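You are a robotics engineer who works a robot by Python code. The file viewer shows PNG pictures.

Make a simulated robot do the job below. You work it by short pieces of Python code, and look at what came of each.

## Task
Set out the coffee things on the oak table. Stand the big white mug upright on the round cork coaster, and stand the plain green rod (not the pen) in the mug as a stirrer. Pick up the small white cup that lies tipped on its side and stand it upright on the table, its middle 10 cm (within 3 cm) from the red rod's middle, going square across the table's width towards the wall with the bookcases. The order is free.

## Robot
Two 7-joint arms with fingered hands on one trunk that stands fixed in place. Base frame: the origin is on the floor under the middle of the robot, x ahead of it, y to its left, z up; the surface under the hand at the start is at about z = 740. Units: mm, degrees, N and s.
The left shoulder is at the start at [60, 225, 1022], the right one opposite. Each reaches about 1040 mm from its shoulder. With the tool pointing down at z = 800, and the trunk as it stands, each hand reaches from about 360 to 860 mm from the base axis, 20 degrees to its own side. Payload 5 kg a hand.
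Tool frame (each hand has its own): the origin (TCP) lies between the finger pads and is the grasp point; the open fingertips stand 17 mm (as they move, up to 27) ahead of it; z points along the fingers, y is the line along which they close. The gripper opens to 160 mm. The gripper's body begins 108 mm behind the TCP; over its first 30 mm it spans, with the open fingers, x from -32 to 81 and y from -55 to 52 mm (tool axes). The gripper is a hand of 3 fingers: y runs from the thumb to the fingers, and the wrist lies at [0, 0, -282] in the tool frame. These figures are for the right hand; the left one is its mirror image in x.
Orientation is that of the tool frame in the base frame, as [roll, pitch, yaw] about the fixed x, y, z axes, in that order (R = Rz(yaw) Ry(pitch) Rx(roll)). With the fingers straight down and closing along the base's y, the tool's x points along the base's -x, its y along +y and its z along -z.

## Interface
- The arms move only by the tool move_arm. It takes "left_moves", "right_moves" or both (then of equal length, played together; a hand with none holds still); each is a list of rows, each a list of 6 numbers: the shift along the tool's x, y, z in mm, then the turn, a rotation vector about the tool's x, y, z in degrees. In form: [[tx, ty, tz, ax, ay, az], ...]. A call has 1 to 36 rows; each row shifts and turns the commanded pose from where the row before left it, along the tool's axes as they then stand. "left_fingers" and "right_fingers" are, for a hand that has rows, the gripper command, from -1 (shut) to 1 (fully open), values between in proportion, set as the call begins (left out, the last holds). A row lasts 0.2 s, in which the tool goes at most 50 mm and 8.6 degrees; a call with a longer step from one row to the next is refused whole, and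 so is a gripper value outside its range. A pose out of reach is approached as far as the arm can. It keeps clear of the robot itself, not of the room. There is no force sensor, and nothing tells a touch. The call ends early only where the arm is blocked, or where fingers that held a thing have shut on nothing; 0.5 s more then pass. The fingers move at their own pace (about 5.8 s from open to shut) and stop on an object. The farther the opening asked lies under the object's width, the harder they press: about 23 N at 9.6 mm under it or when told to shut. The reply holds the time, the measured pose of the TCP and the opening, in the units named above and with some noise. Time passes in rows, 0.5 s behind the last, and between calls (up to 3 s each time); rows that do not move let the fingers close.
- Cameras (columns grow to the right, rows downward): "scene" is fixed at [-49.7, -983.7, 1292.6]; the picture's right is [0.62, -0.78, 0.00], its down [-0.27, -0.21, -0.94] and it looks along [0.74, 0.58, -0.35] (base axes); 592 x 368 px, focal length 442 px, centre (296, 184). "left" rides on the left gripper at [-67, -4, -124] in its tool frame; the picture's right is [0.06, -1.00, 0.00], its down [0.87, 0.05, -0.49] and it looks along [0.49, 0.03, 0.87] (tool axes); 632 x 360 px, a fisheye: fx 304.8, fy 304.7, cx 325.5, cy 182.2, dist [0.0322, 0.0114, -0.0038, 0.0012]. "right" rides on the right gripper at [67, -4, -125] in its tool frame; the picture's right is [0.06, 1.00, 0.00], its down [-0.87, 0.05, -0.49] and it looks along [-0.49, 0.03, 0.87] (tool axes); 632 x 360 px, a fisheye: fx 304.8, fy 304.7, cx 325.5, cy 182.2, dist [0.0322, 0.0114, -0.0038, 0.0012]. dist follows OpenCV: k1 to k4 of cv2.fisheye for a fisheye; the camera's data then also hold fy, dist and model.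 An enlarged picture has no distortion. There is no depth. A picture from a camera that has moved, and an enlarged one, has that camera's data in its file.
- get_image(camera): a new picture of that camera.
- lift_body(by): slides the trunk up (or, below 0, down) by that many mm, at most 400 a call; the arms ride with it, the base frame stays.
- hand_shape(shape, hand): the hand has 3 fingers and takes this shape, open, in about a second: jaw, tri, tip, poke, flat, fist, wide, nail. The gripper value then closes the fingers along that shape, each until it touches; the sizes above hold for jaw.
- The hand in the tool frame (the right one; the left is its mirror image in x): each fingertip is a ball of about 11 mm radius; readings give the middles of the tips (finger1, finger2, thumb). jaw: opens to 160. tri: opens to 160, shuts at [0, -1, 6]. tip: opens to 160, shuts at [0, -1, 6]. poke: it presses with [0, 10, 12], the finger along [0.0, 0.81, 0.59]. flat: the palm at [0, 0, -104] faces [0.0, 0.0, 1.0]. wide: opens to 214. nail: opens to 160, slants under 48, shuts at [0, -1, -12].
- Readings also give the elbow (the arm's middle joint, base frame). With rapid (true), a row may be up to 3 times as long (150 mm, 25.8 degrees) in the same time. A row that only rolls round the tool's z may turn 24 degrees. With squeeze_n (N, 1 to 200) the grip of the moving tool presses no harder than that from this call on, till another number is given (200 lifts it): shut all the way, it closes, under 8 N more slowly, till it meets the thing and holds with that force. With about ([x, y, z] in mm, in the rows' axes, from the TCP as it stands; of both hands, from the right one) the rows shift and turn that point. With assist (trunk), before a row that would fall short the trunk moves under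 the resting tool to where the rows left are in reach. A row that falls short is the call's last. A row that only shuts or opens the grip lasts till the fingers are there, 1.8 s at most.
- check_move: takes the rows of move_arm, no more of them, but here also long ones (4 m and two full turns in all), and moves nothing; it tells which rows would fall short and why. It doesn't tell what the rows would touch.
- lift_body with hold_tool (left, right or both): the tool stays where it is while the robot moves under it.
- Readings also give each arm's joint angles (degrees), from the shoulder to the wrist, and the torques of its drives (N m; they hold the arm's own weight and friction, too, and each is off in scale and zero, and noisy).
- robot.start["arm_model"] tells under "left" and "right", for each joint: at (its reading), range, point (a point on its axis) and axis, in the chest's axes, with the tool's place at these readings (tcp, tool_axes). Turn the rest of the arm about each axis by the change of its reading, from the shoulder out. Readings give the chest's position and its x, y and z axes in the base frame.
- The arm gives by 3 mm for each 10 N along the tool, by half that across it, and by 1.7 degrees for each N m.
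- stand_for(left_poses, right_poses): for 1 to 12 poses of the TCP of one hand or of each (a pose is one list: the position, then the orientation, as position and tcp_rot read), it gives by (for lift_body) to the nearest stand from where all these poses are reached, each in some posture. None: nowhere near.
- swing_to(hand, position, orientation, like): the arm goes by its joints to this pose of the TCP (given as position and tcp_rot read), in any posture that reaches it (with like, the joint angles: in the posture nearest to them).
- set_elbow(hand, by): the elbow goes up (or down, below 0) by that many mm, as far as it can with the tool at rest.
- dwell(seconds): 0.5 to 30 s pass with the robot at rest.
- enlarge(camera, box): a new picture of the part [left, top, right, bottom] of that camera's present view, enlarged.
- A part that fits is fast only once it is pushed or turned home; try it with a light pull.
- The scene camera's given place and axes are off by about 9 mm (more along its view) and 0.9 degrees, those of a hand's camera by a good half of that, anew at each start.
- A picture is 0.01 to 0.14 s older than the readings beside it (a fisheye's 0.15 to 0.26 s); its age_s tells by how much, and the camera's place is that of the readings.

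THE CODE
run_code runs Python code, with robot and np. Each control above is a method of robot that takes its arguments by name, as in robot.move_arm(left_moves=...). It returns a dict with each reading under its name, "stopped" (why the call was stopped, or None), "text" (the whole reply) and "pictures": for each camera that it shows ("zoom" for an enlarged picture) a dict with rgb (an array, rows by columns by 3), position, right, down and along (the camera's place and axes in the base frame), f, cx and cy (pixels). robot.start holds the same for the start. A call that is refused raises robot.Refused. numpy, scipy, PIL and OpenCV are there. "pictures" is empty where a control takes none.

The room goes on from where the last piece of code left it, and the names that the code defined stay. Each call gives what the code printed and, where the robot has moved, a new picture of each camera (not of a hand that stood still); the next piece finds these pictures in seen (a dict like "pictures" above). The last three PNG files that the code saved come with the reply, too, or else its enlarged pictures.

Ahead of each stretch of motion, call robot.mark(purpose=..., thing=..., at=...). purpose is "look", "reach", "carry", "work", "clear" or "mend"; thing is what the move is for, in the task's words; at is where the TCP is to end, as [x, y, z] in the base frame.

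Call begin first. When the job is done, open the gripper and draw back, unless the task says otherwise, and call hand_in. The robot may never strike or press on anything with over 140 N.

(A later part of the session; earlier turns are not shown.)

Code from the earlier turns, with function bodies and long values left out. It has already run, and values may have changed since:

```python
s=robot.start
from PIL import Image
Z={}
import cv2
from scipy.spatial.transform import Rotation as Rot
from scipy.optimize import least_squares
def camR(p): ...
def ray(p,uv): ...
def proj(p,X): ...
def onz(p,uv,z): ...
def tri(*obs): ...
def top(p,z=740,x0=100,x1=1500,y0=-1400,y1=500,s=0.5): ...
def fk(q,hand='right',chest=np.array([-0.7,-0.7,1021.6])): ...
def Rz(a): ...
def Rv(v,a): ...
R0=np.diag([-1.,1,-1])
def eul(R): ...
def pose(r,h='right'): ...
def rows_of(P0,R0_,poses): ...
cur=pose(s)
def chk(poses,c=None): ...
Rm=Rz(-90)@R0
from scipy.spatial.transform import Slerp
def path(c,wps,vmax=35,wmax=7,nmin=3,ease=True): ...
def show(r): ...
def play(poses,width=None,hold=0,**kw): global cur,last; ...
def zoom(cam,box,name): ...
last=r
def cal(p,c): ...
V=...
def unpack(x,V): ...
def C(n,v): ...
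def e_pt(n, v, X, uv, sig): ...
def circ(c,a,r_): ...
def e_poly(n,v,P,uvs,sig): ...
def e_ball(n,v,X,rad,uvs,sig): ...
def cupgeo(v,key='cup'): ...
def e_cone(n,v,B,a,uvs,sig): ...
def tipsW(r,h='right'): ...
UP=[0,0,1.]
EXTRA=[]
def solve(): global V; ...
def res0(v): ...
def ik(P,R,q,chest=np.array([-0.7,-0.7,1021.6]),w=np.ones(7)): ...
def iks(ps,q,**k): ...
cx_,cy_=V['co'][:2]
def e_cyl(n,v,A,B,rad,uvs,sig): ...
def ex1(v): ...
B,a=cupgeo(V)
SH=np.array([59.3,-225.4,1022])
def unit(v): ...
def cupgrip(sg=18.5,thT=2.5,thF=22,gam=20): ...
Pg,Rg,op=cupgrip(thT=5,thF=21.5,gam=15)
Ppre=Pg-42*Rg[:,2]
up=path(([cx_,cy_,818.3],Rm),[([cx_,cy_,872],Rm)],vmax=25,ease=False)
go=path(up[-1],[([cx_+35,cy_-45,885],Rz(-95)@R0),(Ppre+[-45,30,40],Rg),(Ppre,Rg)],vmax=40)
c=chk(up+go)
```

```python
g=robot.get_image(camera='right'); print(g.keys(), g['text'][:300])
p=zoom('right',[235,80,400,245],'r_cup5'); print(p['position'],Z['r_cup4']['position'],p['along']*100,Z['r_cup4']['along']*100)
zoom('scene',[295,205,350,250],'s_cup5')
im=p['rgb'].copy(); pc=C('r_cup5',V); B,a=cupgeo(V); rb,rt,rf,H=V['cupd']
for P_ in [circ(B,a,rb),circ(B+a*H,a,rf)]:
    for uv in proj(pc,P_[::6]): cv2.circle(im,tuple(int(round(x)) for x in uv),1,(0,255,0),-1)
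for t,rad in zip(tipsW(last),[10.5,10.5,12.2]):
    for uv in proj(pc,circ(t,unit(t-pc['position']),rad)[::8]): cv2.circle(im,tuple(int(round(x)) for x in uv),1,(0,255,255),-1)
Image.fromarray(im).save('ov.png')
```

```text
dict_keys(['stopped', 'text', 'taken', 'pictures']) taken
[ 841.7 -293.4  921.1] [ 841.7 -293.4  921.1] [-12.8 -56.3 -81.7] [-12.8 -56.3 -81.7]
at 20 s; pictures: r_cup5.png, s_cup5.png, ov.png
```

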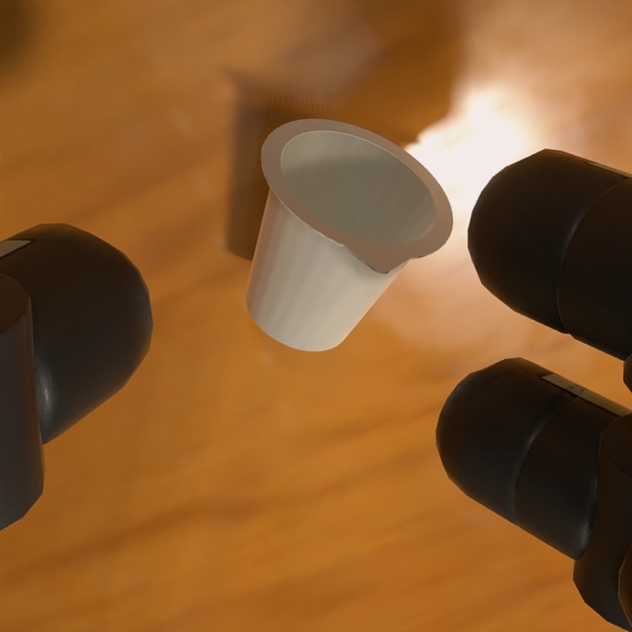

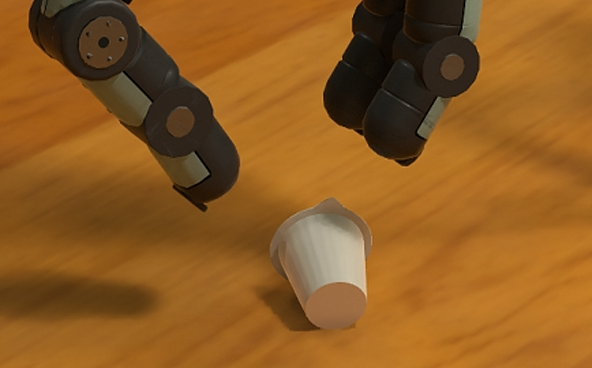

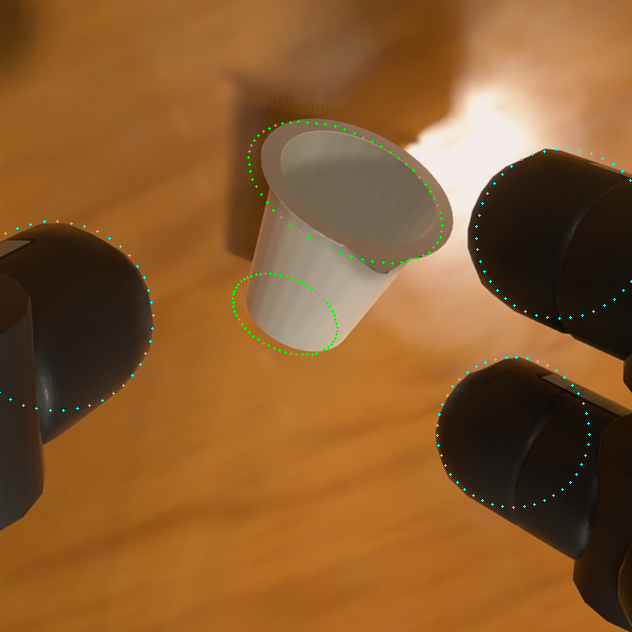

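```python
last=robot.dwell(seconds=0.5); show(last); RD5=last
p=zoom('right',[235,80,400,245],'r_cup5'); zoom('scene',[295,205,350,250],'s_cup5')
def overlay(n,r,B,a,name='ov.png'):
    im=Z[n]['rgb'].copy(); pc=C(n,V); rb,rt,rf,H=V['cupd']
    for P_ in [circ(B,a,rb),circ(B+a*H,a,rf)]:
        for uv in proj(pc,P_[::6]): cv2.circle(im,tuple(int(round(x)) for x in uv),1,(0,255,0),-1)
    for t,rad in zip(tipsW(r),[10.5,10.5,12.2]):
        for uv in proj(pc,circ(t,unit(t-pc['position']),rad)[::8]): cv2.circle(im,tuple(int(round(x)) for x in uv),1,(0,255,255),-1)
    Image.fromarray(im).save(name)
overlay('r_cup5',last,B,a); overlay('s_cup5',last,B,a,'ov2.png')
```

```text
stopped None
t 20.1
right_position [825.1, -369.2, 804.5]
right_tcp_rot [171.9, 4.5, 61.5]
right_gripper_width 40.0
right_shape jaw
right_fingertips [[15.1, 31.2, 5.9], [-15.2, 29.6, 7.5], [0.1, -32.1, 4.8]]
right_joint angles [4.6, 68.7, -6.2, 30.2, -47.7, 87.5, 0.3]
right_joint torques [-12.18, -31.44, 0.96, -9.32, -0.17, -0.2, 0.01]
right_elbow [446.5, -295.3, 1112.1]
chest position [-0.6, -0.7, 1021.7]
at 20 s; pictures: scene, s_cup5.png, ov.png, ov2.png
```

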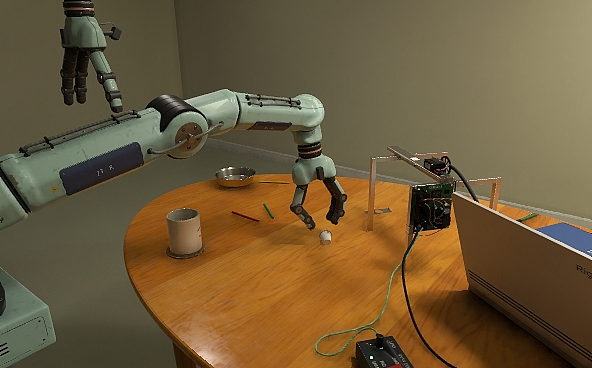

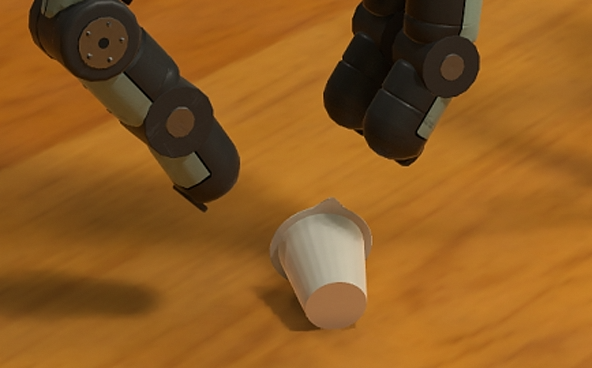

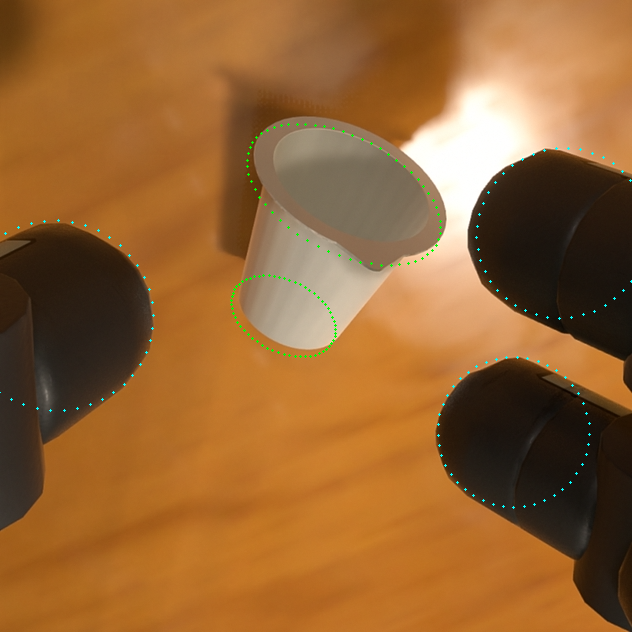

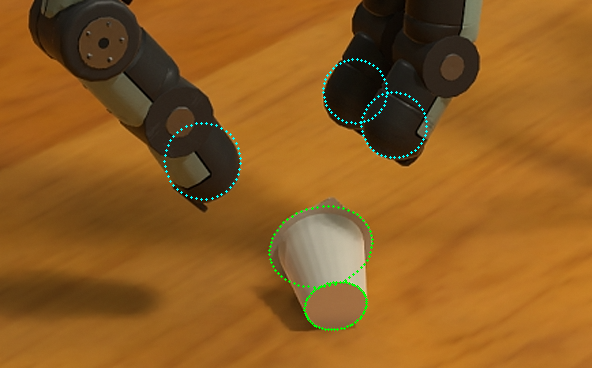

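```python
T5=tipsW(RD5)
def ex2(v):
    E=[]; B,a=cupgeo(v); rb,rt,rf,H=v['cupd']; rf_,rt_=v['tipr']
    E.append(e_poly('r_cup5',v,circ(B,a,rb),[(240,303),(262,334),(302,349),(330,341)],2))
    E.append(e_poly('r_cup5',v,circ(B+a*H,a,rf),[(253.5,158),(305,117),(375,133),(445,215),(425,252),(275,198)],2))
    E.append(e_cone('r_cup5',v,B,a,[(259,205),(242,290),(391,272),(340,332)],.5))
    E.append(e_pt('r_cup5',v,v['tab'],(376,270),.7))
    E.append(e_ball('r_cup5',v,T5[0],rf_,[(468,235),(474,205),(498,174),(480,278)],.4))
    E.append(e_ball('r_cup5',v,T5[1],rf_,[(436,432),(445,399),(468,374),(447,470)],.4))
    E.append(e_ball('r_cup5',v,T5[2],rt_,[(153,322),(132,264),(98,238),(140,362)],.4))
    E.append(e_ball('s_cup5',v,T5[0],rf_,[(323,98),(332,120)],.5))
    E.append(e_ball('s_cup5',v,T5[1],rf_,[(363,130),(373,152),(393,160)],.5))
    E.append(e_ball('s_cup5',v,T5[2],rt_,[(240,163),(231,189),(210,202)],.5))
    return E
EXTRA.append(ex2); o=solve()
Pg,Rg,op=cupgrip(thT=5,thF=21,gam=15); print(Pg,eul(Rg),op,np.linalg.norm(Pg-281.7*Rg[:,2]-SH))
B,a=cupgeo(V); tz=V['tz'][0]
Bt=Rg.T@(B-Pg); at=Rg.T@a; print(Bt,at*100)
goal=np.r_[(V['ra']+V['rb'])/2-[100,0],tz]
def place(Bt,at,psi=75,tilt=8,gap=0):
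    f=np.array([np.cos(np.radians(psi)),np.sin(np.radians(psi)),0]); t=np.radians(tilt)
    aw=np.array(UP)*np.cos(t)+f*np.sin(t); fw=f*np.cos(t)-np.array(UP)*np.sin(t)
    ft=unit(np.array([0,0,1.])-at*at[2])
    R=np.c_[aw,fw,np.cross(aw,fw)]@np.c_[at,ft,np.cross(at,ft)].T
    return goal+[0,0,gap+V['cupd'][0]*np.sin(t)]-R@Bt,R
Pp,Rp=place(Bt,at); print(goal,Pp,eul(Rp),'phi',np.degrees(np.arcsin(-Rp[2,2])))
for nm,t in dict(f2=(-15,22,7),th=(0,-23,5),thj1=(-15,-37,-14),thj2=(-18,-57,-41),f2j2=(-29,50,-45),palm=(-32,-55,-108),palm2=(-32,52,-108),wrist=(0,0,-282)).items(): print(nm,Pp+Rp@np.array(t)-[0,0,tz])
ps=path((Pg,Rg),[(Pg+[-6,4,35],Rg),((Pg+Pp)/2+[0,0,55],Slerp([0,1],Rot.from_matrix([Rg,Rp]))(0.5).as_matrix()),(Pp+[0,0,25],Rp),(Pp,Rp)])
chk([(Pg,Rg)]+ps)
for q in iks(ps,last['right_joint angles'])[::2]:
    pts=fk(q)[2]; print(q,pts[3],pts[5])
```

```text
cs [ 1.13  2.44 -4.09  0.39 -0.31  0.46] +- [1.42 1.61 1.16 0.08 0.07 0.05]
cr [ 5.98  0.54 -0.92 -0.69 -0.13 -0.24] +- [0.44 0.28 0.49 0.04 0.06 0.05]
cl [-3.57  3.45 -0.33 -0.27  0.06 -0.19] +- [2.79 3.21 2.9  0.35 0.25 0.25]
tz [738.97] +- [0.45]
mug0 [ 526.48 -375.19] +- [0.41 0.32]
mug1 [ 605.6  -376.24] +- [0.55 0.38]
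mugd [38.82 97.25] +- [0.16 0.59]
co [ 571.66 -117.06   49.95    5.73] +- [0.84 1.04 0.4  1.1 ]
ga [ 855.84 -168.53] +- [0.8  0.73]
gb [920.43 -74.49] +- [1.27 1.21]
ra [ 813.31 -149.22] +- [0.61 0.79]
rb [812.87 -38.12] +- [0.69 0.74]
rr [4.07] +- [0.16]
cup [ 816.8  -395.11   44.6 ] +- [0.33 0.33 0.39]
cupd [10.02 14.53 17.17 29.85] +- [0.12 0.24 0.11 0.23]
tab [ 835.83 -380.02  775.54] +- [0.67 0.48 0.69]
tipr [ 9.99 12.41] +- [0.26 0.27]
rms 1.0258493742444887 5.090261647614688
[ 831.3 -375.4  763.5] [171.7   4.3  61.3] 21.718503832000934 754.938955722895
[-23.   -5.6  15.9] [ 91.1  32.  -25.9]
[713.1 -93.7 739. ] [709.4 -98.3 768.3] [142.  -60.3 117. ] phi 22.99227424687972
f2 [ 735.2 -101.3   20.3]
th [688.9 -91.1  20.4]
thj1 [ 674.5 -113.    10.5]
thj2 [ 649.8 -135.9   12.3]
f2j2 [ 752.4 -157.1   37. ]
palm [ 638.9 -201.9   26.9]
palm2 [ 740.  -214.7   59.6]
wrist [ 642.2 -349.1  139.5]
every row is in reach
right fingertips at the last pose, as now bent (base frame): [[737.0, -90.0, 789.0], [743.0, -102.0, 762.0], [680.0, -90.0, 757.0]]
[  5.9  72.7  -6.   25.6 -47.5  87.6  -0.6] [ 451.8 -295.3 1083.6] [ 803.8 -336.7 1055.9]
[  7.2  62.2  -1.2  42.3 -43.   77.4   2. ] [ 429.5 -322.8 1149. ] [ 778.1 -351.1 1085.1]
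[ 12.9  53.4   8.3  59.7 -34.3  63.4   0.9] [ 397.3 -364.  1192.9] [ 736.5 -362.8 1086.6]
[ 20.4  49.8  18.9  71.9 -25.4  52.6  -4.2] [ 373.6 -401.6 1203.2] [ 700.5 -362.8 1068.9]
[ 29.7  51.   30.9  80.8 -17.7  44.6 -12.9] [ 358.6 -442.  1183.8] [ 670.6 -361.2 1033.8]
[ 38.4  57.4  42.8  87.7 -12.9  38.4 -22.4] [ 352.9 -478.2 1134.3] [ 645.3 -344.9  982.3]
[ 45.1  68.9  51.8  86.9 -12.7  41.1 -35.6] [ 351.5 -502.  1051. ] [ 640.1 -344.9  915.4]
[ 46.1  73.5  52.1  84.3 -13.8  42.8 -39.9] [ 353.2 -501.7 1017.9] [ 642.3 -348.8  878.3]
at 20 s; pictures: scene
```

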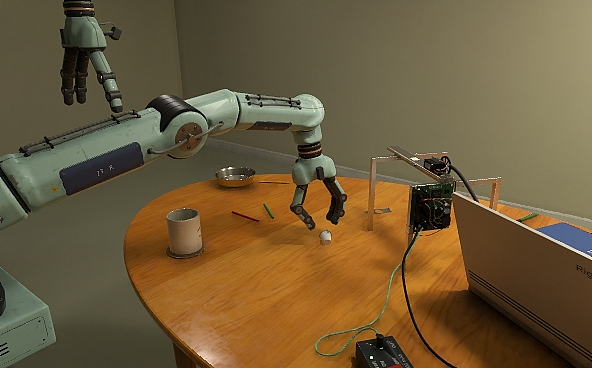

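```python
Pg=Pg+[0,0,0.5]
r=play(path(cur,[(Pg,Rg)],vmax=16),width=34,hold=2)
zoom('right',[235,110,400,275],'r_cup6'); zoom('scene',[297,212,352,257],'s_cup6')
overlay('r_cup6',last,B,a); overlay('s_cup6',last,B,a,'ov2.png')
def cupcoords(r,B,a):
    w=unit(np.cross(a,UP)); n=np.cross(w,a)
    print('tips in cup frame (axial, side, up)\n',(tipsW(r)-B)@np.c_[a,w,n])
cupcoords(r,B,a); print(Pg,eul(Rg))
```

```text
stopped None
t 21.6
right_position [832.1, -375.4, 764.2]
right_tcp_rot [171.9, 4.5, 61.5]
right_gripper_width 34.3
right_shape jaw
right_fingertips [[14.9, 28.3, 5.7], [-14.8, 26.9, 7.1], [0.2, -29.0, 5.3]]
right_joint angles [6.3, 74.7, -6.3, 23.5, -47.3, 87.7, -1.2]
right_joint torques [-12.23, -31.91, 0.83, -9.46, -0.14, -0.22, 0.03]
right_elbow [457.6, -295.4, 1067.0]
chest position [-0.7, -0.7, 1021.7]
tips in cup frame (axial, side, up)
 [[ 48.9  20.    1.3]
 [ 21.   27.5   8.8]
 [ 17.1 -29.9   2.2]]
[ 831.3 -375.4  764. ] [171.7   4.3  61.3]
at 22 s; pictures: scene, right, s_cup6.png, ov.png, ov2.png
```

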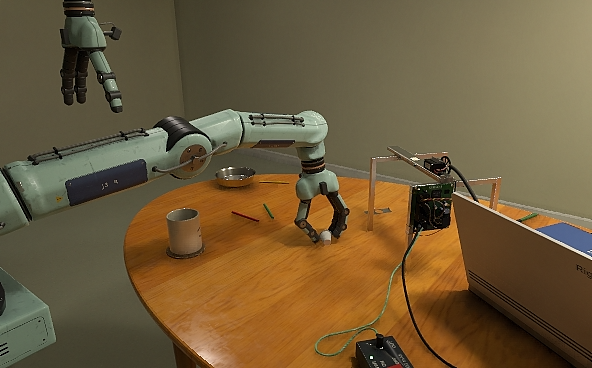

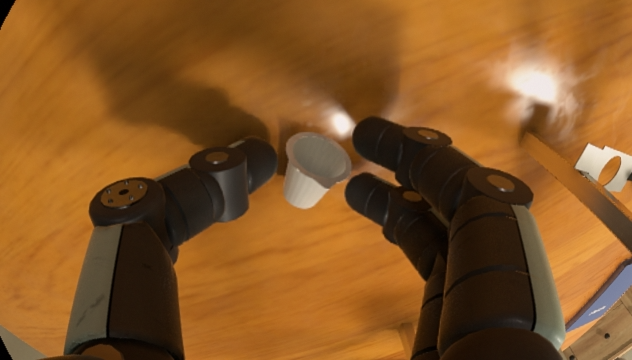

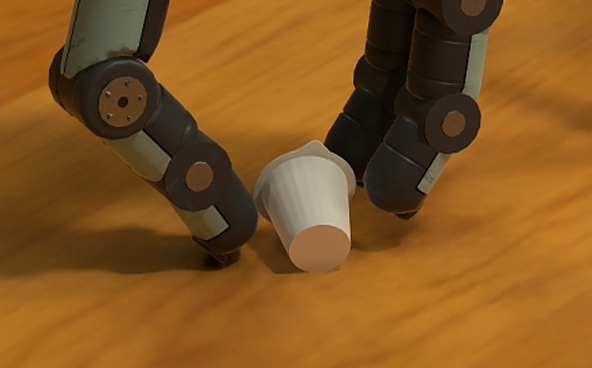

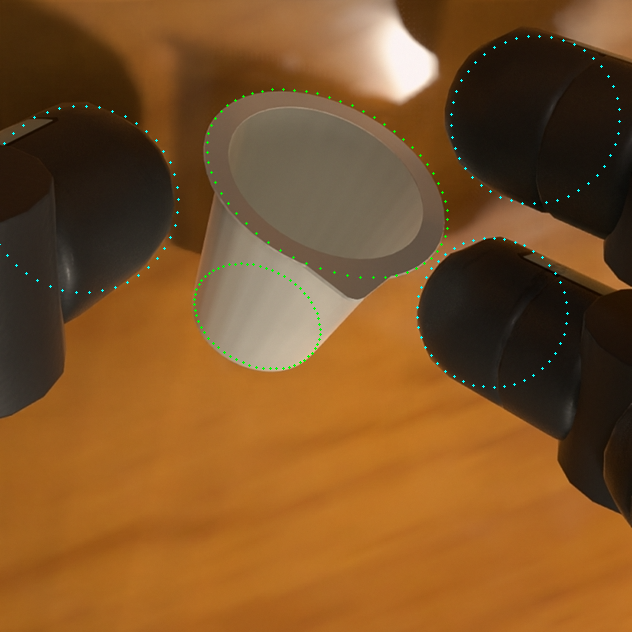

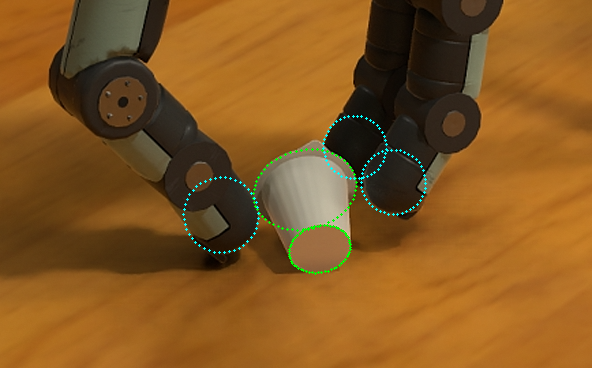

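```python
r=play([],width=14,hold=1,squeeze_n=4)
zoom('right',[235,110,400,275],'r_cup7'); zoom('scene',[297,212,352,257],'s_cup7')
overlay('r_cup7',last,B,a); cupcoords(r,B,a); print(r['text'][-400:])
```

```text
stopped None
t 23.0
right_position [832.2, -375.3, 764.3]
right_tcp_rot [171.9, 4.5, 61.5]
right_gripper_width 19.1
right_shape jaw
right_fingertips [[15.8, 18.5, 5.4], [-15.1, 20.5, 5.3], [0.4, -20.1, 5.1]]
right_joint angles [6.3, 74.7, -6.3, 23.5, -47.3, 87.7, -1.2]
right_joint torques [-12.1, -31.38, 0.5, -9.62, -0.16, -0.14, -0.02]
right_elbow [457.6, -295.4, 1067.0]
chest position [-0.7, -0.7, 1021.7]
tips in cup frame (axial, side, up)
 [[ 46.7  10.4   0.7]
 [ 19.3  21.3  10.2]
 [ 20.4 -21.6   3. ]]
.1]]
right_joint angles: [6.3, 74.7, -6.3, 23.5, -47.3, 87.7, -1.2]
right_joint torques: [-12.1, -31.38, 0.5, -9.62, -0.16, -0.14, -0.02]
right_elbow: [457.6, -295.4, 1067.0]
right joints allow a turn about the tool's z of: [180.0, -170.0]
trunk travel left (down, up): [-410.0, 180.0]
chest position: [-0.7, -0.7, 1021.7]
chest axes: [[1.0, 0.0, -0.0001], [0.0, 1.0, 0.0001], [0.0001, -0.0001, 1.0]]
at 23 s; pictures: scene, right, r_cup7.png, s_cup7.png, ov.png
```

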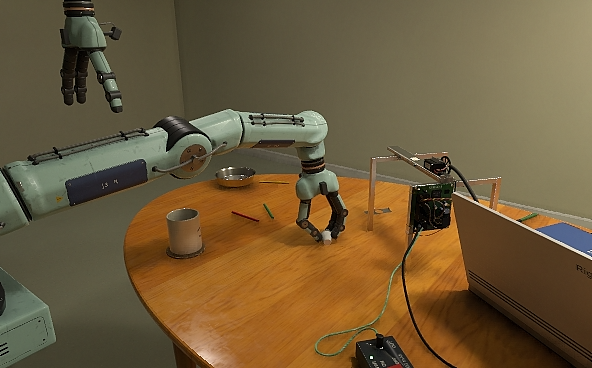

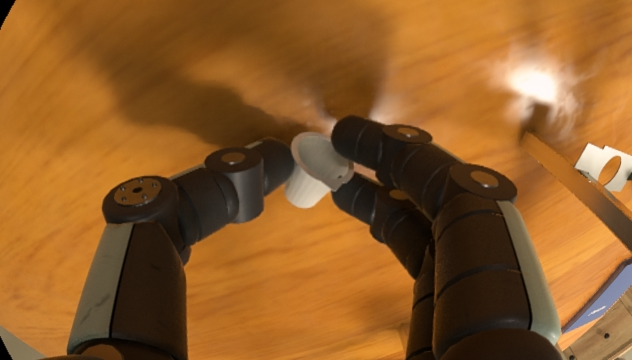

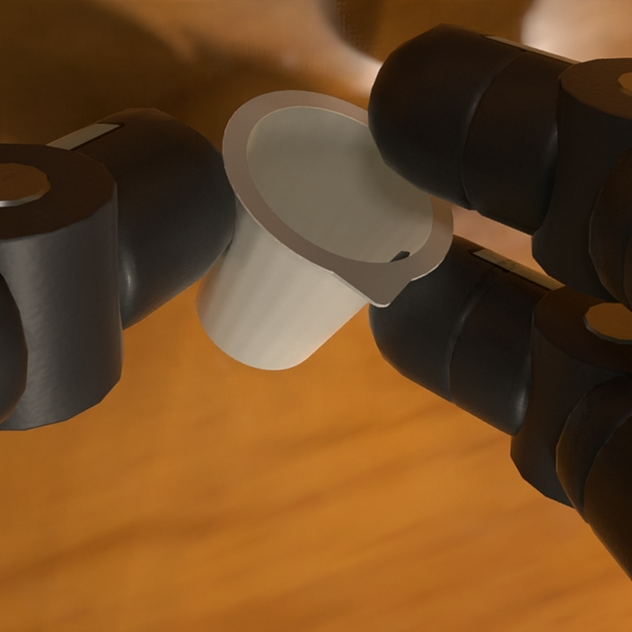

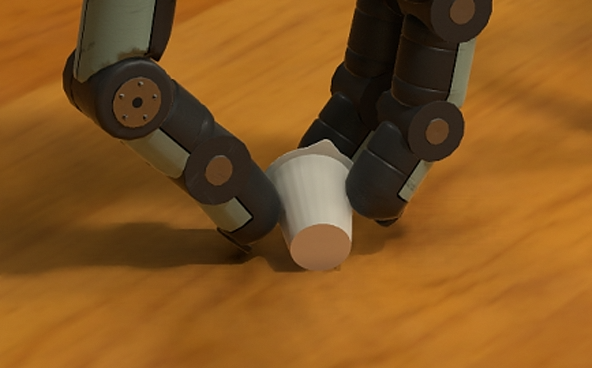

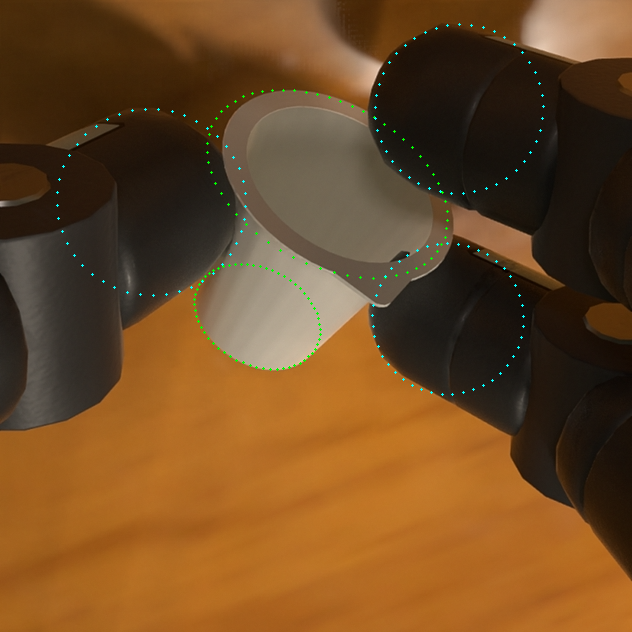

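```python
robot.mark(purpose='carry',thing='small white cup',at=[float(v) for v in Pp])
r=play(path(cur,[(Pg+[-8,5,26],Rg)],vmax=12))
zoom('right',[235,110,400,275],'r_cup8'); zoom('scene',[295,203,350,248],'s_cup8')
```

```text
stopped None
t 24.4
right_position [822.9, -369.8, 789.5]
right_tcp_rot [171.9, 4.5, 61.6]
right_gripper_width 18.6
right_shape jaw
right_fingertips [[15.4, 17.4, 4.6], [-15.1, 20.5, 5.3], [0.5, -19.8, 4.4]]
right_joint angles [4.9, 69.0, -6.3, 32.0, -46.9, 84.8, 1.8]
right_joint torques [-12.08, -30.89, 1.19, -9.69, -0.13, -0.1, -0.04]
right_elbow [446.3, -296.6, 1109.0]
chest position [-0.6, -0.7, 1021.7]
at 24 s; pictures: scene, right, r_cup8.png, s_cup8.png
```

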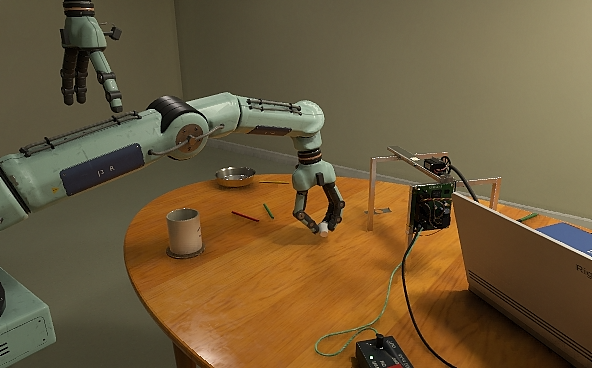

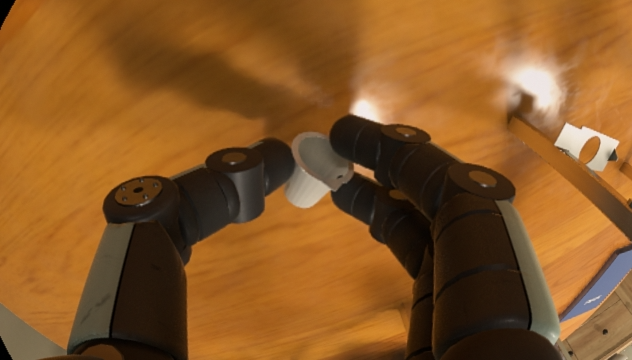

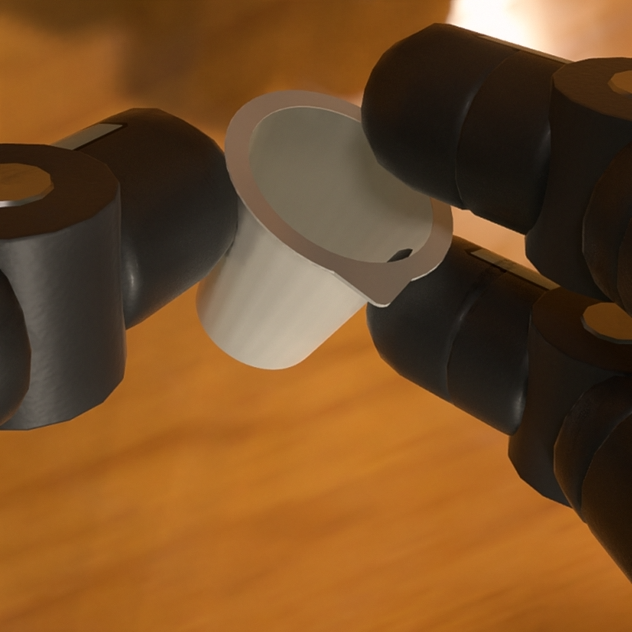

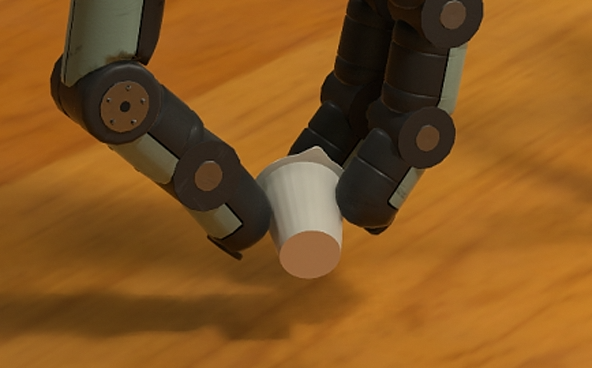

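```python
Pn,Rn=pose(last)
def fitcup(x):
    B=Pn+Rn@x[:3]; a=Rn@unit([1,x[3],x[4]]); rb,rt,rf,H=V['cupd']; v=V
    return np.concatenate([e_poly('r_cup8',v,circ(B,a,rb),[(197,305),(220,351),(272,369),(303,360)],2),
      e_poly('r_cup8',v,circ(B+a*H,a,rf),[(224,150),(245,105),(295,90),(350,101),(452,220),(440,262),(265,231)],2),
      e_cone('r_cup8',v,B,a,[(203,281),(365,305),(315,351)],.4),
      e_poly('s_cup8',v,circ(B,a,rb),[(279,256),(341,252),(311,230),(309,279)],3),
      e_poly('s_cup8',v,circ(B+a*H,a,rf),[(270,165),(295,155)],3)])
o=least_squares(fitcup,np.r_[Bt,at[1]/at[0],at[2]/at[0]]); print(o.fun)
Bt2=o.x[:3]; at2=unit([1,*o.x[3:]]); print(Bt,at*100,Bt2,at2*100)
def ontoolx(n,uv,x):
    p=C(n,V); o_=Rn.T@(p['position']-Pn); d=Rn.T@ray(p,uv)[0]; return o_+d*(x-o_[0])/d[0]
j1=ontoolx('s_cup8',(208,176),-15.5); j2=ontoolx('s_cup8',(125,107),-18.5)
print(j1,np.linalg.norm(ontoolx('s_cup8',(208,210),-15.5)-j1),j2,np.linalg.norm(ontoolx('s_cup8',(125,146),-18.5)-j2))
k1=ontoolx('s_cup8',(428,139),-29); k2=ontoolx('s_cup8',(460,14),-30); print(k1,k2)
def clear(P,R,opn=0):
    out={}
    for nm,c,rad in [('tj1',j1-[0,opn,0],12.5),('tj2',j2-[0,opn*.7,0],15),('fj1',k1+[0,opn,0],11),('fj2',k2+[0,opn*.7,0],13),('palm',np.array([-32,-55,-108]),0.1)]:
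        W=P+circ(c,[1,0,0],rad)@R.T; out[nm]=(round(W[:,2].min()-tz,1),round(np.linalg.norm(W[:,:2]-V['co'][:2],axis=1).min()-41,1))
    return {k:(float(a),float(b)) for k,(a,b) in out.items()}
for psi,tilt in [(75,8),(82,8),(82,5),(82,10)]:
    Pp,Rp=place(Bt2,at2,psi,tilt); print(psi,tilt,Pp,np.degrees(np.arcsin(-Rp[2,2])),clear(Pp,Rp),clear(Pp,Rp,12))
```

```text
[-0.3  1.8  0.1 -0.6 -1.2 -1.1  0.5  1.4 -1.3 -1.1  0.4 -1.1 -0.3 -0.1
  0.6 -0.6 -0.7  0.3  0.2 -0.4]
[-23.   -5.6  15.9] [ 91.1  32.  -25.9] [-22.8  -5.5  16.7] [ 88.9  37.5 -26.2]
[-15.5 -31.8 -18.1] 11.473205052613508 [-18.5 -56.3 -51.2] 12.84332273949258
[-29.   39.7 -11.9] [-30.   56.9 -50.4]
75 8 [707.8 -98.7 768.2] 23.17533072280259 {'tj1': (5.2, 53.7), 'tj2': (5.6, 28.1), 'fj1': (17.7, 127.2), 'fj2': (37.1, 138.0), 'palm': (24.9, 69.6)} {'tj1': (1.0, 42.5), 'tj2': (2.6, 20.6), 'fj1': (22.0, 138.4), 'fj2': (40.1, 145.7), 'palm': (24.9, 69.6)}
82 8 [708.5 -99.3 768.2] 23.17533072280259 {'tj1': (5.2, 57.5), 'tj2': (5.6, 37.8), 'fj1': (17.7, 130.8), 'fj2': (37.1, 144.7), 'palm': (24.9, 84.7)} {'tj1': (1.0, 46.3), 'tj2': (2.6, 30.9), 'fj1': (22.0, 142.0), 'fj2': (40.1, 152.3), 'palm': (24.9, 84.7)}
82 5 [ 708.3 -100.8  767.3] 20.175330722802588 {'tj1': (3.3, 57.4), 'tj2': (2.0, 37.9), 'fj1': (16.3, 130.7), 'fj2': (34.0, 144.8), 'palm': (17.8, 85.4)} {'tj1': (-1.1, 46.3), 'tj2': (-1.1, 30.9), 'fj1': (20.7, 141.9), 'fj2': (37.1, 152.5), 'palm': (17.8, 85.4)}
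82 10 [708.6 -98.4 768.8] 25.175330722802588 {'tj1': (6.5, 57.5), 'tj2': (8.1, 37.8), 'fj1': (18.5, 130.9), 'fj2': (39.1, 144.6), 'palm': (29.7, 84.1)} {'tj1': (2.3, 46.3), 'tj2': (5.1, 30.9), 'fj1': (22.7, 142.1), 'fj2': (42.0, 152.2), 'palm': (29.7, 84.1)}
at 24 s; pictures: none, as the robot has not moved
```

```python
Pp,Rp=place(Bt2,at2,82,7)
sl=Slerp([0,1],Rot.from_matrix([Rg,Rp]))
ps=path(cur,[(cur[0]*0.55+Pp*0.45+[0,0,45],sl(0.5).as_matrix()),(Pp+[2,-8,32],Rp),(Pp+[0,0,8],Rp)],vmax=32,wmax=7)
c=chk(ps+[(Pp,Rp)])
if 'every row is in reach' in c['text']:
    robot.mark(purpose='carry',thing='small white cup',at=[float(v) for v in Pp])
    r=play(ps,hold=1)
    zoom('right',[235,110,400,275],'r_cup9')
    uv=proj(cal(s['pictures']['scene'],V['cs']),goal)[0]; print(uv)
    zoom('scene',[uv[0]-35,uv[1]-35,uv[0]+55,uv[1]+20],'s_cup9')
    zoom('left',[270,0,470,8],'l_cup9')
```

```text
every row is in reach
right fingertips at the last pose, as now bent (base frame): [[720.0, -89.0, 785.0], [733.0, -100.0, 760.0], [690.0, -97.0, 759.0]]
stopped None
t 27.8
right_position [709.1, -101.3, 776.1]
right_tcp_rot [136.3, -58.6, 130.2]
right_gripper_width 18.6
right_shape jaw
right_fingertips [[15.4, 17.4, 4.6], [-15.1, 20.5, 5.3], [0.5, -19.8, 4.4]]
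right_joint angles [42.6, 74.0, 50.2, 76.2, -15.6, 56.5, -50.9]
right_joint torques [-10.3, -26.48, 11.09, -1.42, 1.18, 0.77, 0.01]
right_elbow [370.9, -486.0, 1019.8]
chest position [-0.7, -0.7, 1021.6]
[220.7 229.2]
at 28 s; pictures: scene, right, r_cup9.png, s_cup9.png, l_cup9.png
```

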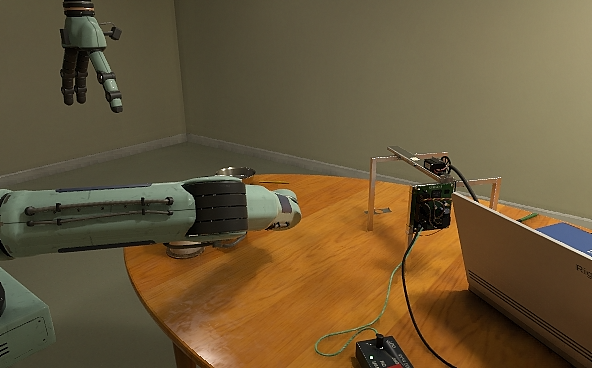

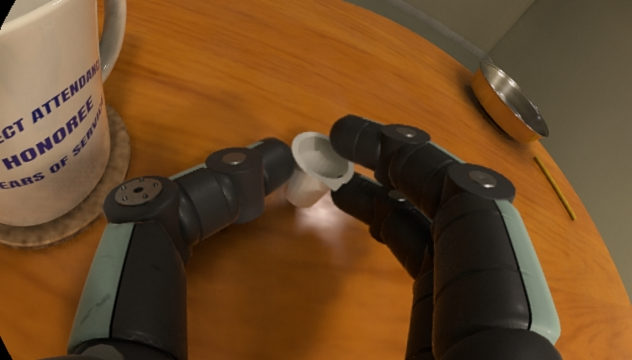

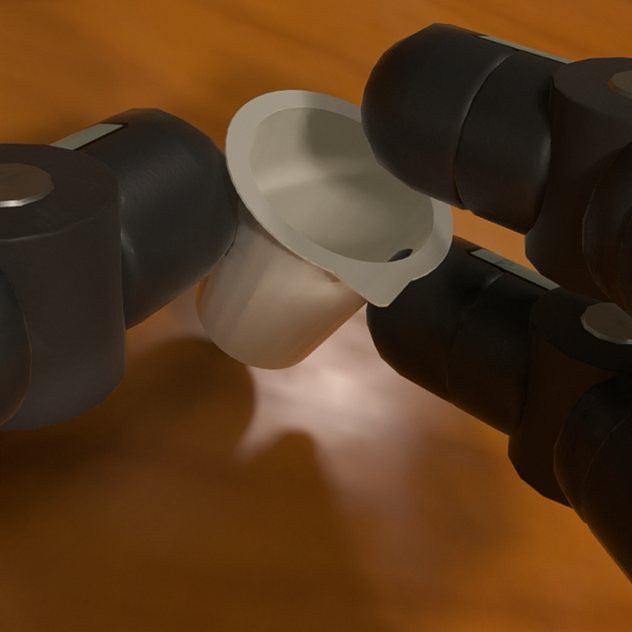

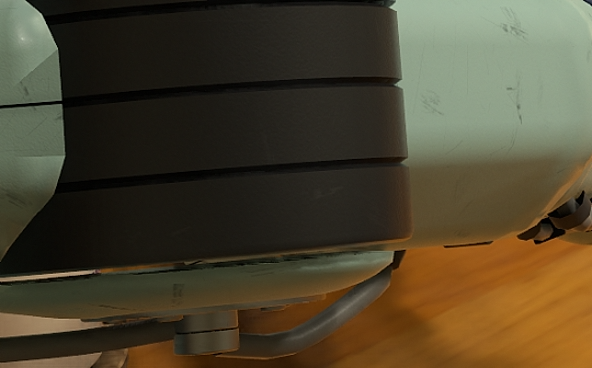

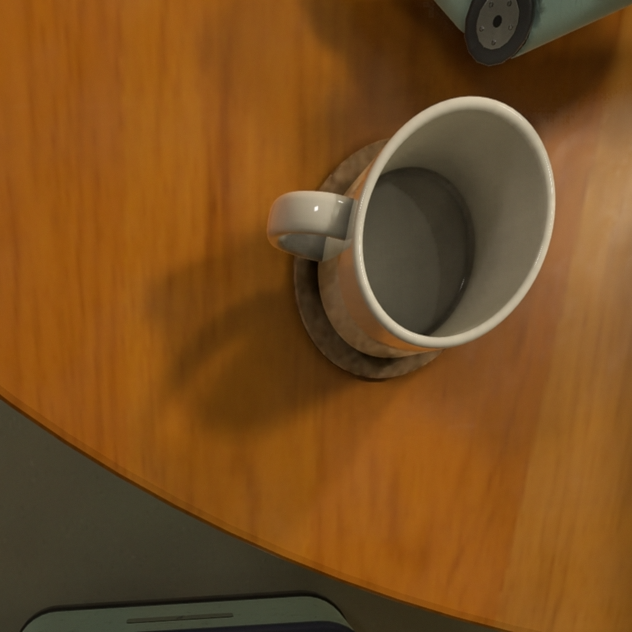

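```python
r=play([(Pp+[0,0,4],Rp),(Pp+[0,0,1],Rp),(Pp+[0,0,-0.8],Rp)],hold=1)
zoom('right',[235,110,400,275],'r_cup10')
P_,R_=pose(r); print(P_+R_@Bt2,R_@at2*100,clear(P_,R_))
```

```text
stopped None
t 28.9
right_position [709.1, -101.8, 765.6]
right_tcp_rot [136.4, -58.6, 129.9]
right_gripper_width 19.5
right_shape jaw
right_fingertips [[15.4, 17.4, 4.6], [-15.3, 19.0, 6.3], [0.5, -19.8, 4.4]]
right_joint angles [42.7, 74.7, 49.9, 76.0, -15.7, 56.3, -51.3]
right_joint torques [-10.21, -25.26, 10.47, -1.56, 0.97, 0.67, -0.03]
right_elbow [372.0, -481.6, 1013.5]
chest position [-0.7, -0.7, 1021.6]
[713.8 -95.7 737.9] [ 1.8 12.  99.3] {'tj1': (2.3, 58.2), 'tj2': (2.1, 39.0), 'fj1': (14.9, 131.4), 'fj2': (33.7, 145.6), 'palm': (20.2, 86.4)}
at 29 s; pictures: scene, right, r_cup10.png
```

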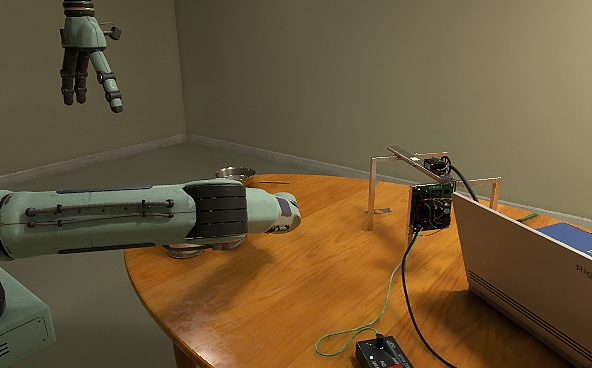

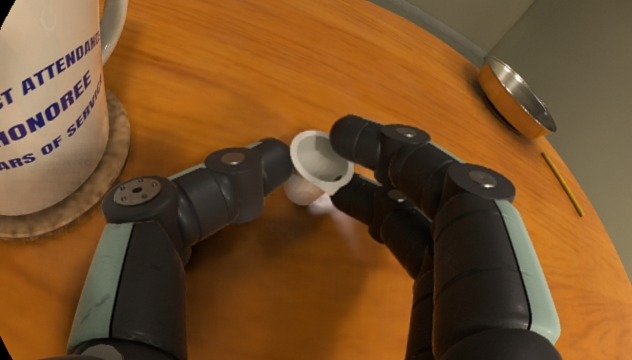

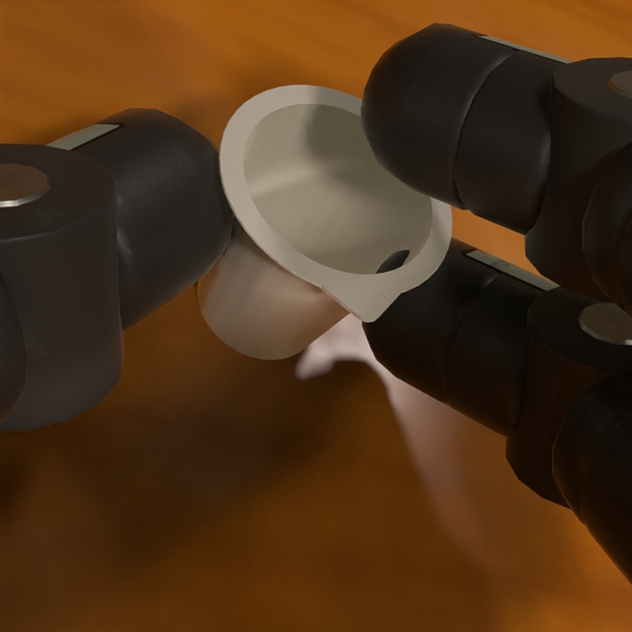

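```python
Pback=Pp-55*Rp[:,2]+[0,0,22]
robot.mark(purpose='clear',thing='small white cup',at=[float(v) for v in Pback])
r=play([(Pp+[0,0,dz],Rp) for dz in (-0.8,-0.4,0.4,1.2,1.2)],width=36)
zoom('right',[235,110,400,275],'r_cup11')
```

```text
stopped None
t 31.1
right_position [707.7, -99.3, 768.9]
right_tcp_rot [136.5, -58.6, 130.0]
right_gripper_width 36.6
right_shape jaw
right_fingertips [[14.8, 28.0, 6.3], [-14.6, 27.9, 5.6], [0.9, -29.8, 4.1]]
right_joint angles [42.7, 74.5, 49.9, 76.2, -15.6, 56.1, -51.1]
right_joint torques [-10.12, -25.67, 11.18, -1.63, 1.22, 0.8, -0.02]
right_elbow [371.2, -481.5, 1016.1]
chest position [-0.7, -0.7, 1021.6]
at 31 s; pictures: scene, right, r_cup11.png
```

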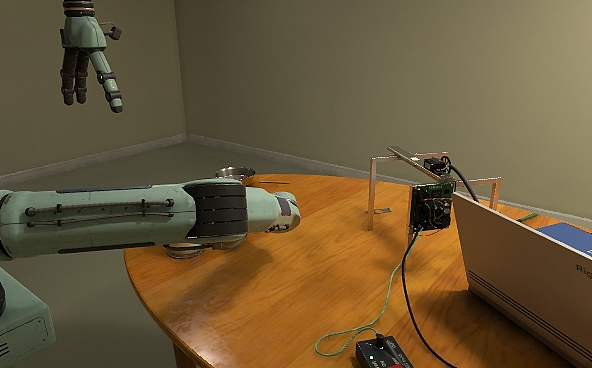

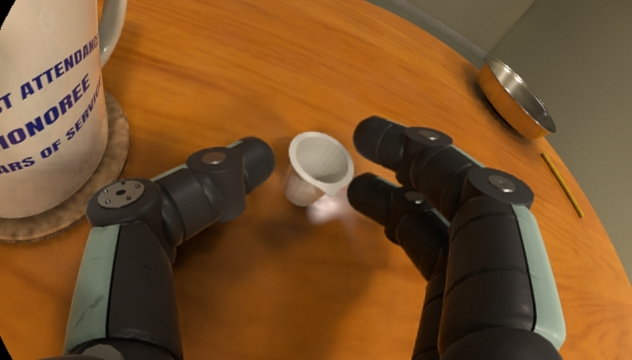

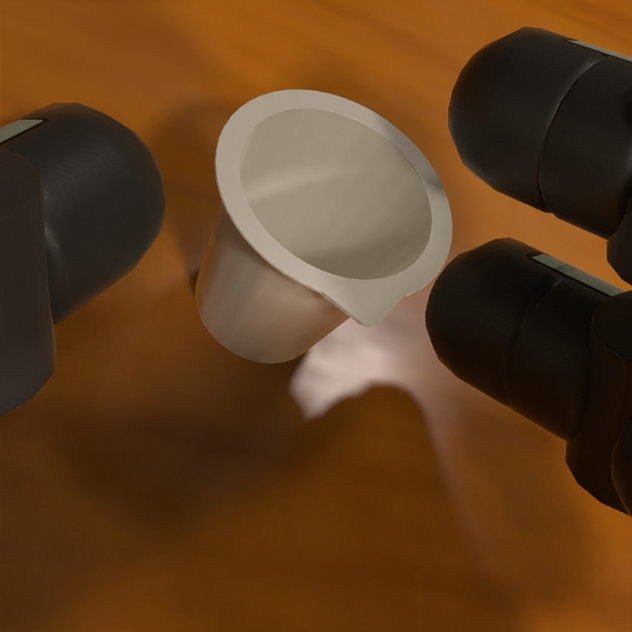

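```python
def rodgrip(sg=21,across=12,along=3.5,zn=2.):
    A=np.r_[V['ga'],tz]; d=unit(np.r_[V['gb']-V['ga'],0]); n=np.cross([0,0,-1.],d)
    R=np.c_[d,n,[0,0,-1.]]
    R=Rv(n,along)@Rv(d,-across)@R
    return A+d*sg-R[:,2]*zn,R
Pr,Rr=rodgrip(); print(Pr,Rr*100,np.linalg.norm(Pr-281.7*Rr[:,2]-SH))
Prp=Pr-50*Rr[:,2]
sl=Slerp([0,1],Rot.from_matrix([Rp,Rr]))
Pmid=np.array([765,-152,852.])
p1=path(cur,[(cur[0]-22*Rp[:,2]+[0,0,2],Rp),(cur[0]-45*Rp[:,2]+[6,0,26],Rp),(Pmid,sl(0.4).as_matrix())],vmax=26)
p2=path(p1[-1],[(Prp+[-18,0,32],Rr),(Prp,Rr)],vmax=30,wmax=4,nmin=22)
c=chk(p1+p2[1::2]+[(Pr,Rr)])
if 'every row is in reach' in c['text'] and Rr[0,2]>0.15:
    robot.mark(purpose='clear',thing='small white cup',at=[float(v) for v in Pmid])
    r=play(p1)
    if not r['stopped']:
        Image.fromarray(r['pictures']['right']['rgb']).save('mid.png') if 'right' in r['pictures'] else None
        robot.mark(purpose='reach',thing='plain green rod',at=[float(v) for v in Pr])
        last=robot.hand_shape(shape='nail',hand='right'); show(last)
        r=play(p2,width=22,hold=3,squeeze_n=200)
```

```text
[ 867.3 -151.1  740.9] [[ 56.5  79.9  20.5]
 [ 82.3 -56.4  -6.8]
 [  6.1  20.8 -97.6]] 756.0591914309146
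every row is in reach
right fingertips at the last pose, as now bent (base frame): [[899.0, -155.0, 742.0], [882.0, -180.0, 740.0], [844.0, -135.0, 730.0]]
stopped None
t 33.4
right_position [764.5, -151.5, 854.6]
right_tcp_rot [163.3, -40.2, 88.8]
right_gripper_width 36.6
right_shape jaw
right_fingertips [[14.8, 28.0, 6.3], [-14.6, 27.9, 5.6], [0.9, -29.8, 4.1]]
right_joint angles [25.8, 50.4, 31.2, 80.1, -15.2, 44.3, -12.8]
right_joint torques [-10.1, -26.47, 8.94, -6.3, 0.7, -0.1, -0.06]
right_elbow [366.4, -422.0, 1194.7]
chest position [-0.8, -0.7, 1021.6]
stopped None
t 34.3
right_position [764.7, -151.5, 854.4]
right_tcp_rot [163.1, -40.2, 88.9]
right_gripper_width 160.0
right_shape nail
right_fingertips [[15.5, 88.8, 7.2], [-14.7, 89.3, 7.7], [-0.1, -89.9, 6.0]]
right_joint angles [25.8, 50.4, 31.3, 80.1, -15.2, 44.2, -12.9]
right_joint torques [-10.09, -26.85, 8.74, -6.28, 0.75, -0.06, -0.01]
right_elbow [366.4, -422.0, 1194.7]
chest position [-0.7, -0.7, 1021.6]
stopped None
t 39.5
right_position [858.5, -147.7, 789.0]
right_tcp_rot [168.2, -3.4, 55.4]
right_gripper_width 22.4
right_shape nail
right_fingertips [[14.4, 22.3, -12.4], [-15.0, 23.0, -11.9], [0.4, -23.1, -12.6]]
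right_joint angles [-10.9, 75.1, -11.2, 31.1, -37.9, 78.3, 24.7]
right_joint torques [-12.54, -31.74, 0.49, -9.72, -0.12, -0.31, 0.04]
right_elbow [451.3, -183.0, 1106.9]
chest position [-0.7, -0.6, 1021.6]
at 40 s; pictures: scene, right
```

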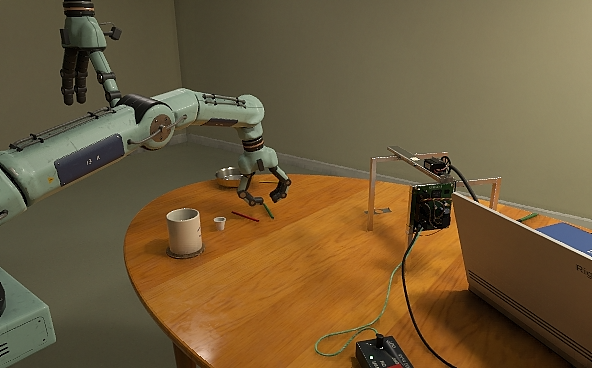

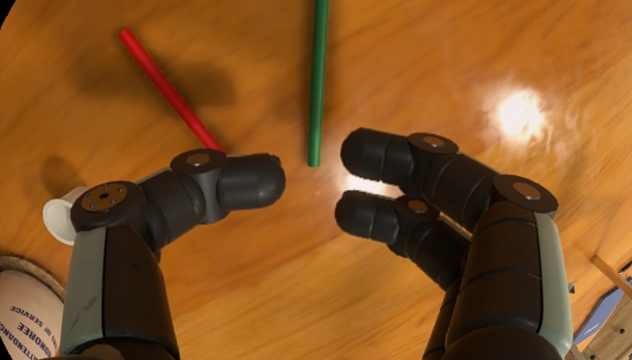

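```python
RD12=last
zoom('scene',[235,175,300,225],'s_rod3')
zoom('right',[220,0,420,240],'r_rod3')
zoom('scene',[205,200,280,240],'s_cup12')
```

```text
at 40 s; pictures: s_rod3.png, r_rod3.png, s_cup12.png
```

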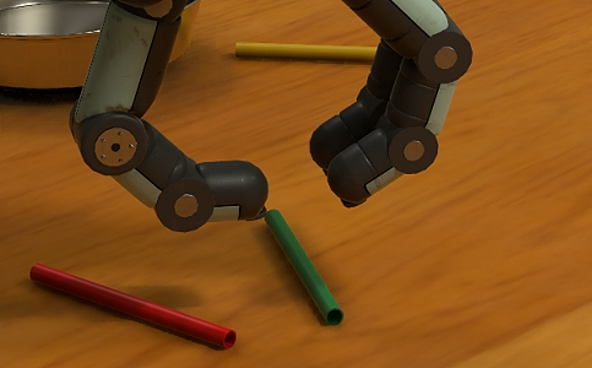

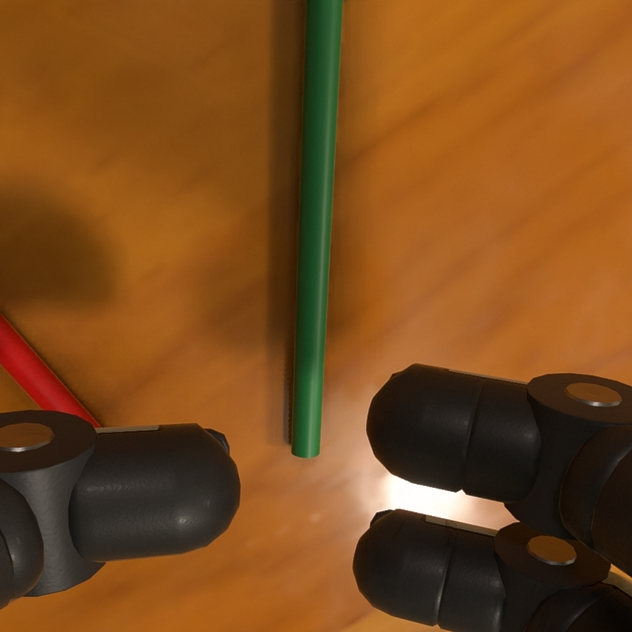

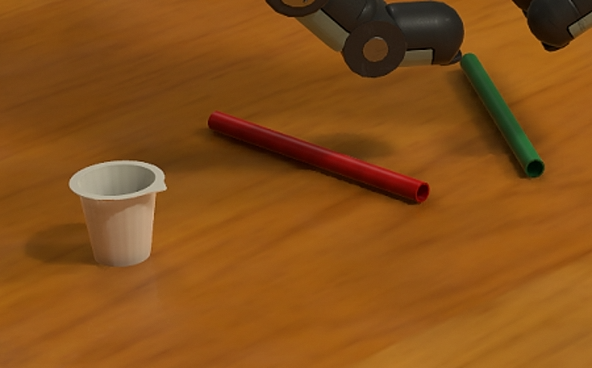

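```python
T12=tipsW(RD12)
def ex3(v):
    E=[]; tz=v['tz'][0]; zr=tz+v['rr'][0]; rf_,rt_=v['tipr']
    for n,k,uv in [('r_rod3','ga',(305.5,454)),('s_rod3','ga',(334.5,316.5)),('s_rod3','ra',(229.5,339))]: E.append(e_pt(n,v,[*v[k],zr],uv,.5))
    E.append(e_cyl('r_rod3',v,[*v['ga'],zr],[*v['gb'],zr],v['rr'][0],[(292,452),(319.5,452),(307,2),(343.5,2)],.3))
    E.append(e_ball('r_rod3',v,T12[0],rf_,[(366,428),(373,398),(373,455)],.4))
    E.append(e_ball('r_rod3',v,T12[1],rf_,[(353,567),(360,540),(360,591)],.4))
    E.append(e_ball('r_rod3',v,T12[2],rt_,[(241,490),(232,523),(208,545)],.4))
    E.append(e_ball('s_rod3',v,T12[2],rt_,[(268,190),(261,171),(240,160)],.5))
    E.append(e_ball('s_rod3',v,T12[0],rf_,[(309,146),(315,130)],.5))
    return E
EXTRA.append(ex3); o=solve(); tz=V['tz'][0]
Pn,Rn=pose(RD12)
j1=ontoolx('s_rod3',(187,206),-15.5); j2=ontoolx('s_rod3',(115,147),-18.5); k1=ontoolx('s_rod3',(413,150),-29); k2=ontoolx('s_rod3',(446,57),-30)
print(j1,j2,k1,k2, 'r',np.linalg.norm(ontoolx('s_rod3',(187,232),-15.5)-j1))
print('thumb nail',ontoolx('s_rod3',(265,214),-3),'f2 nail',ontoolx('s_rod3',(346,206),-18))
for X in [j1+[15.5,0,0],[0.4,-23.1,-12.6]]: print(Pn+Rn@np.array(X))
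print('cup',onz(C('s_cup12',V),[(117,179.5)],tz+29.8))
```

```text
cs [-0.36  2.91 -3.34  0.4  -0.24  0.46] +- [1.23 1.39 1.16 0.07 0.06 0.05]
cr [ 5.28  0.35 -0.87 -0.7  -0.04 -0.2 ] +- [0.42 0.26 0.39 0.04 0.06 0.05]
cl [-3.77  3.42 -0.42 -0.26  0.04 -0.16] +- [2.77 3.14 2.86 0.35 0.25 0.24]
tz [738.91] +- [0.34]
mug0 [ 526.4  -375.24] +- [0.41 0.32]
mug1 [ 605.26 -376.17] +- [0.54 0.37]
mugd [38.83 97.24] +- [0.15 0.56]
co [ 571.85 -116.97   49.91    5.67] +- [0.82 1.02 0.39 1.07]
ga [ 856.89 -168.9 ] +- [0.41 0.5 ]
gb [922.66 -74.11] +- [1.21 1.57]
ra [ 813.68 -148.87] +- [0.58 0.69]
rb [813.11 -38.05] +- [0.64 0.7 ]
rr [3.92] +- [0.14]
cup [ 816.67 -395.     44.66] +- [0.32 0.3  0.4 ]
cupd [10.02 14.54 17.21 29.86] +- [0.13 0.27 0.12 0.24]
tab [ 835.66 -379.93  775.48] +- [0.63 0.46 0.63]
tipr [10.26 12.45] +- [0.25 0.23]
rms 1.0957622517317773 4.885977652302393
[-15.5 -45.9 -20.9] [-18.5 -67.5 -56.9] [-29.   46.2 -21.3] [-30.   67.5 -57.1] r 11.514179511200648
thumb nail [ -3.  -14.9  -0.2] f2 nail [-18.   16.1  -0.4]
[ 817.6 -120.3  800. ]
[ 837.7 -133.4  796.6]
cup [[714.6 -91.6 768.7]]
at 40 s; pictures: none, as the robot has not moved
```

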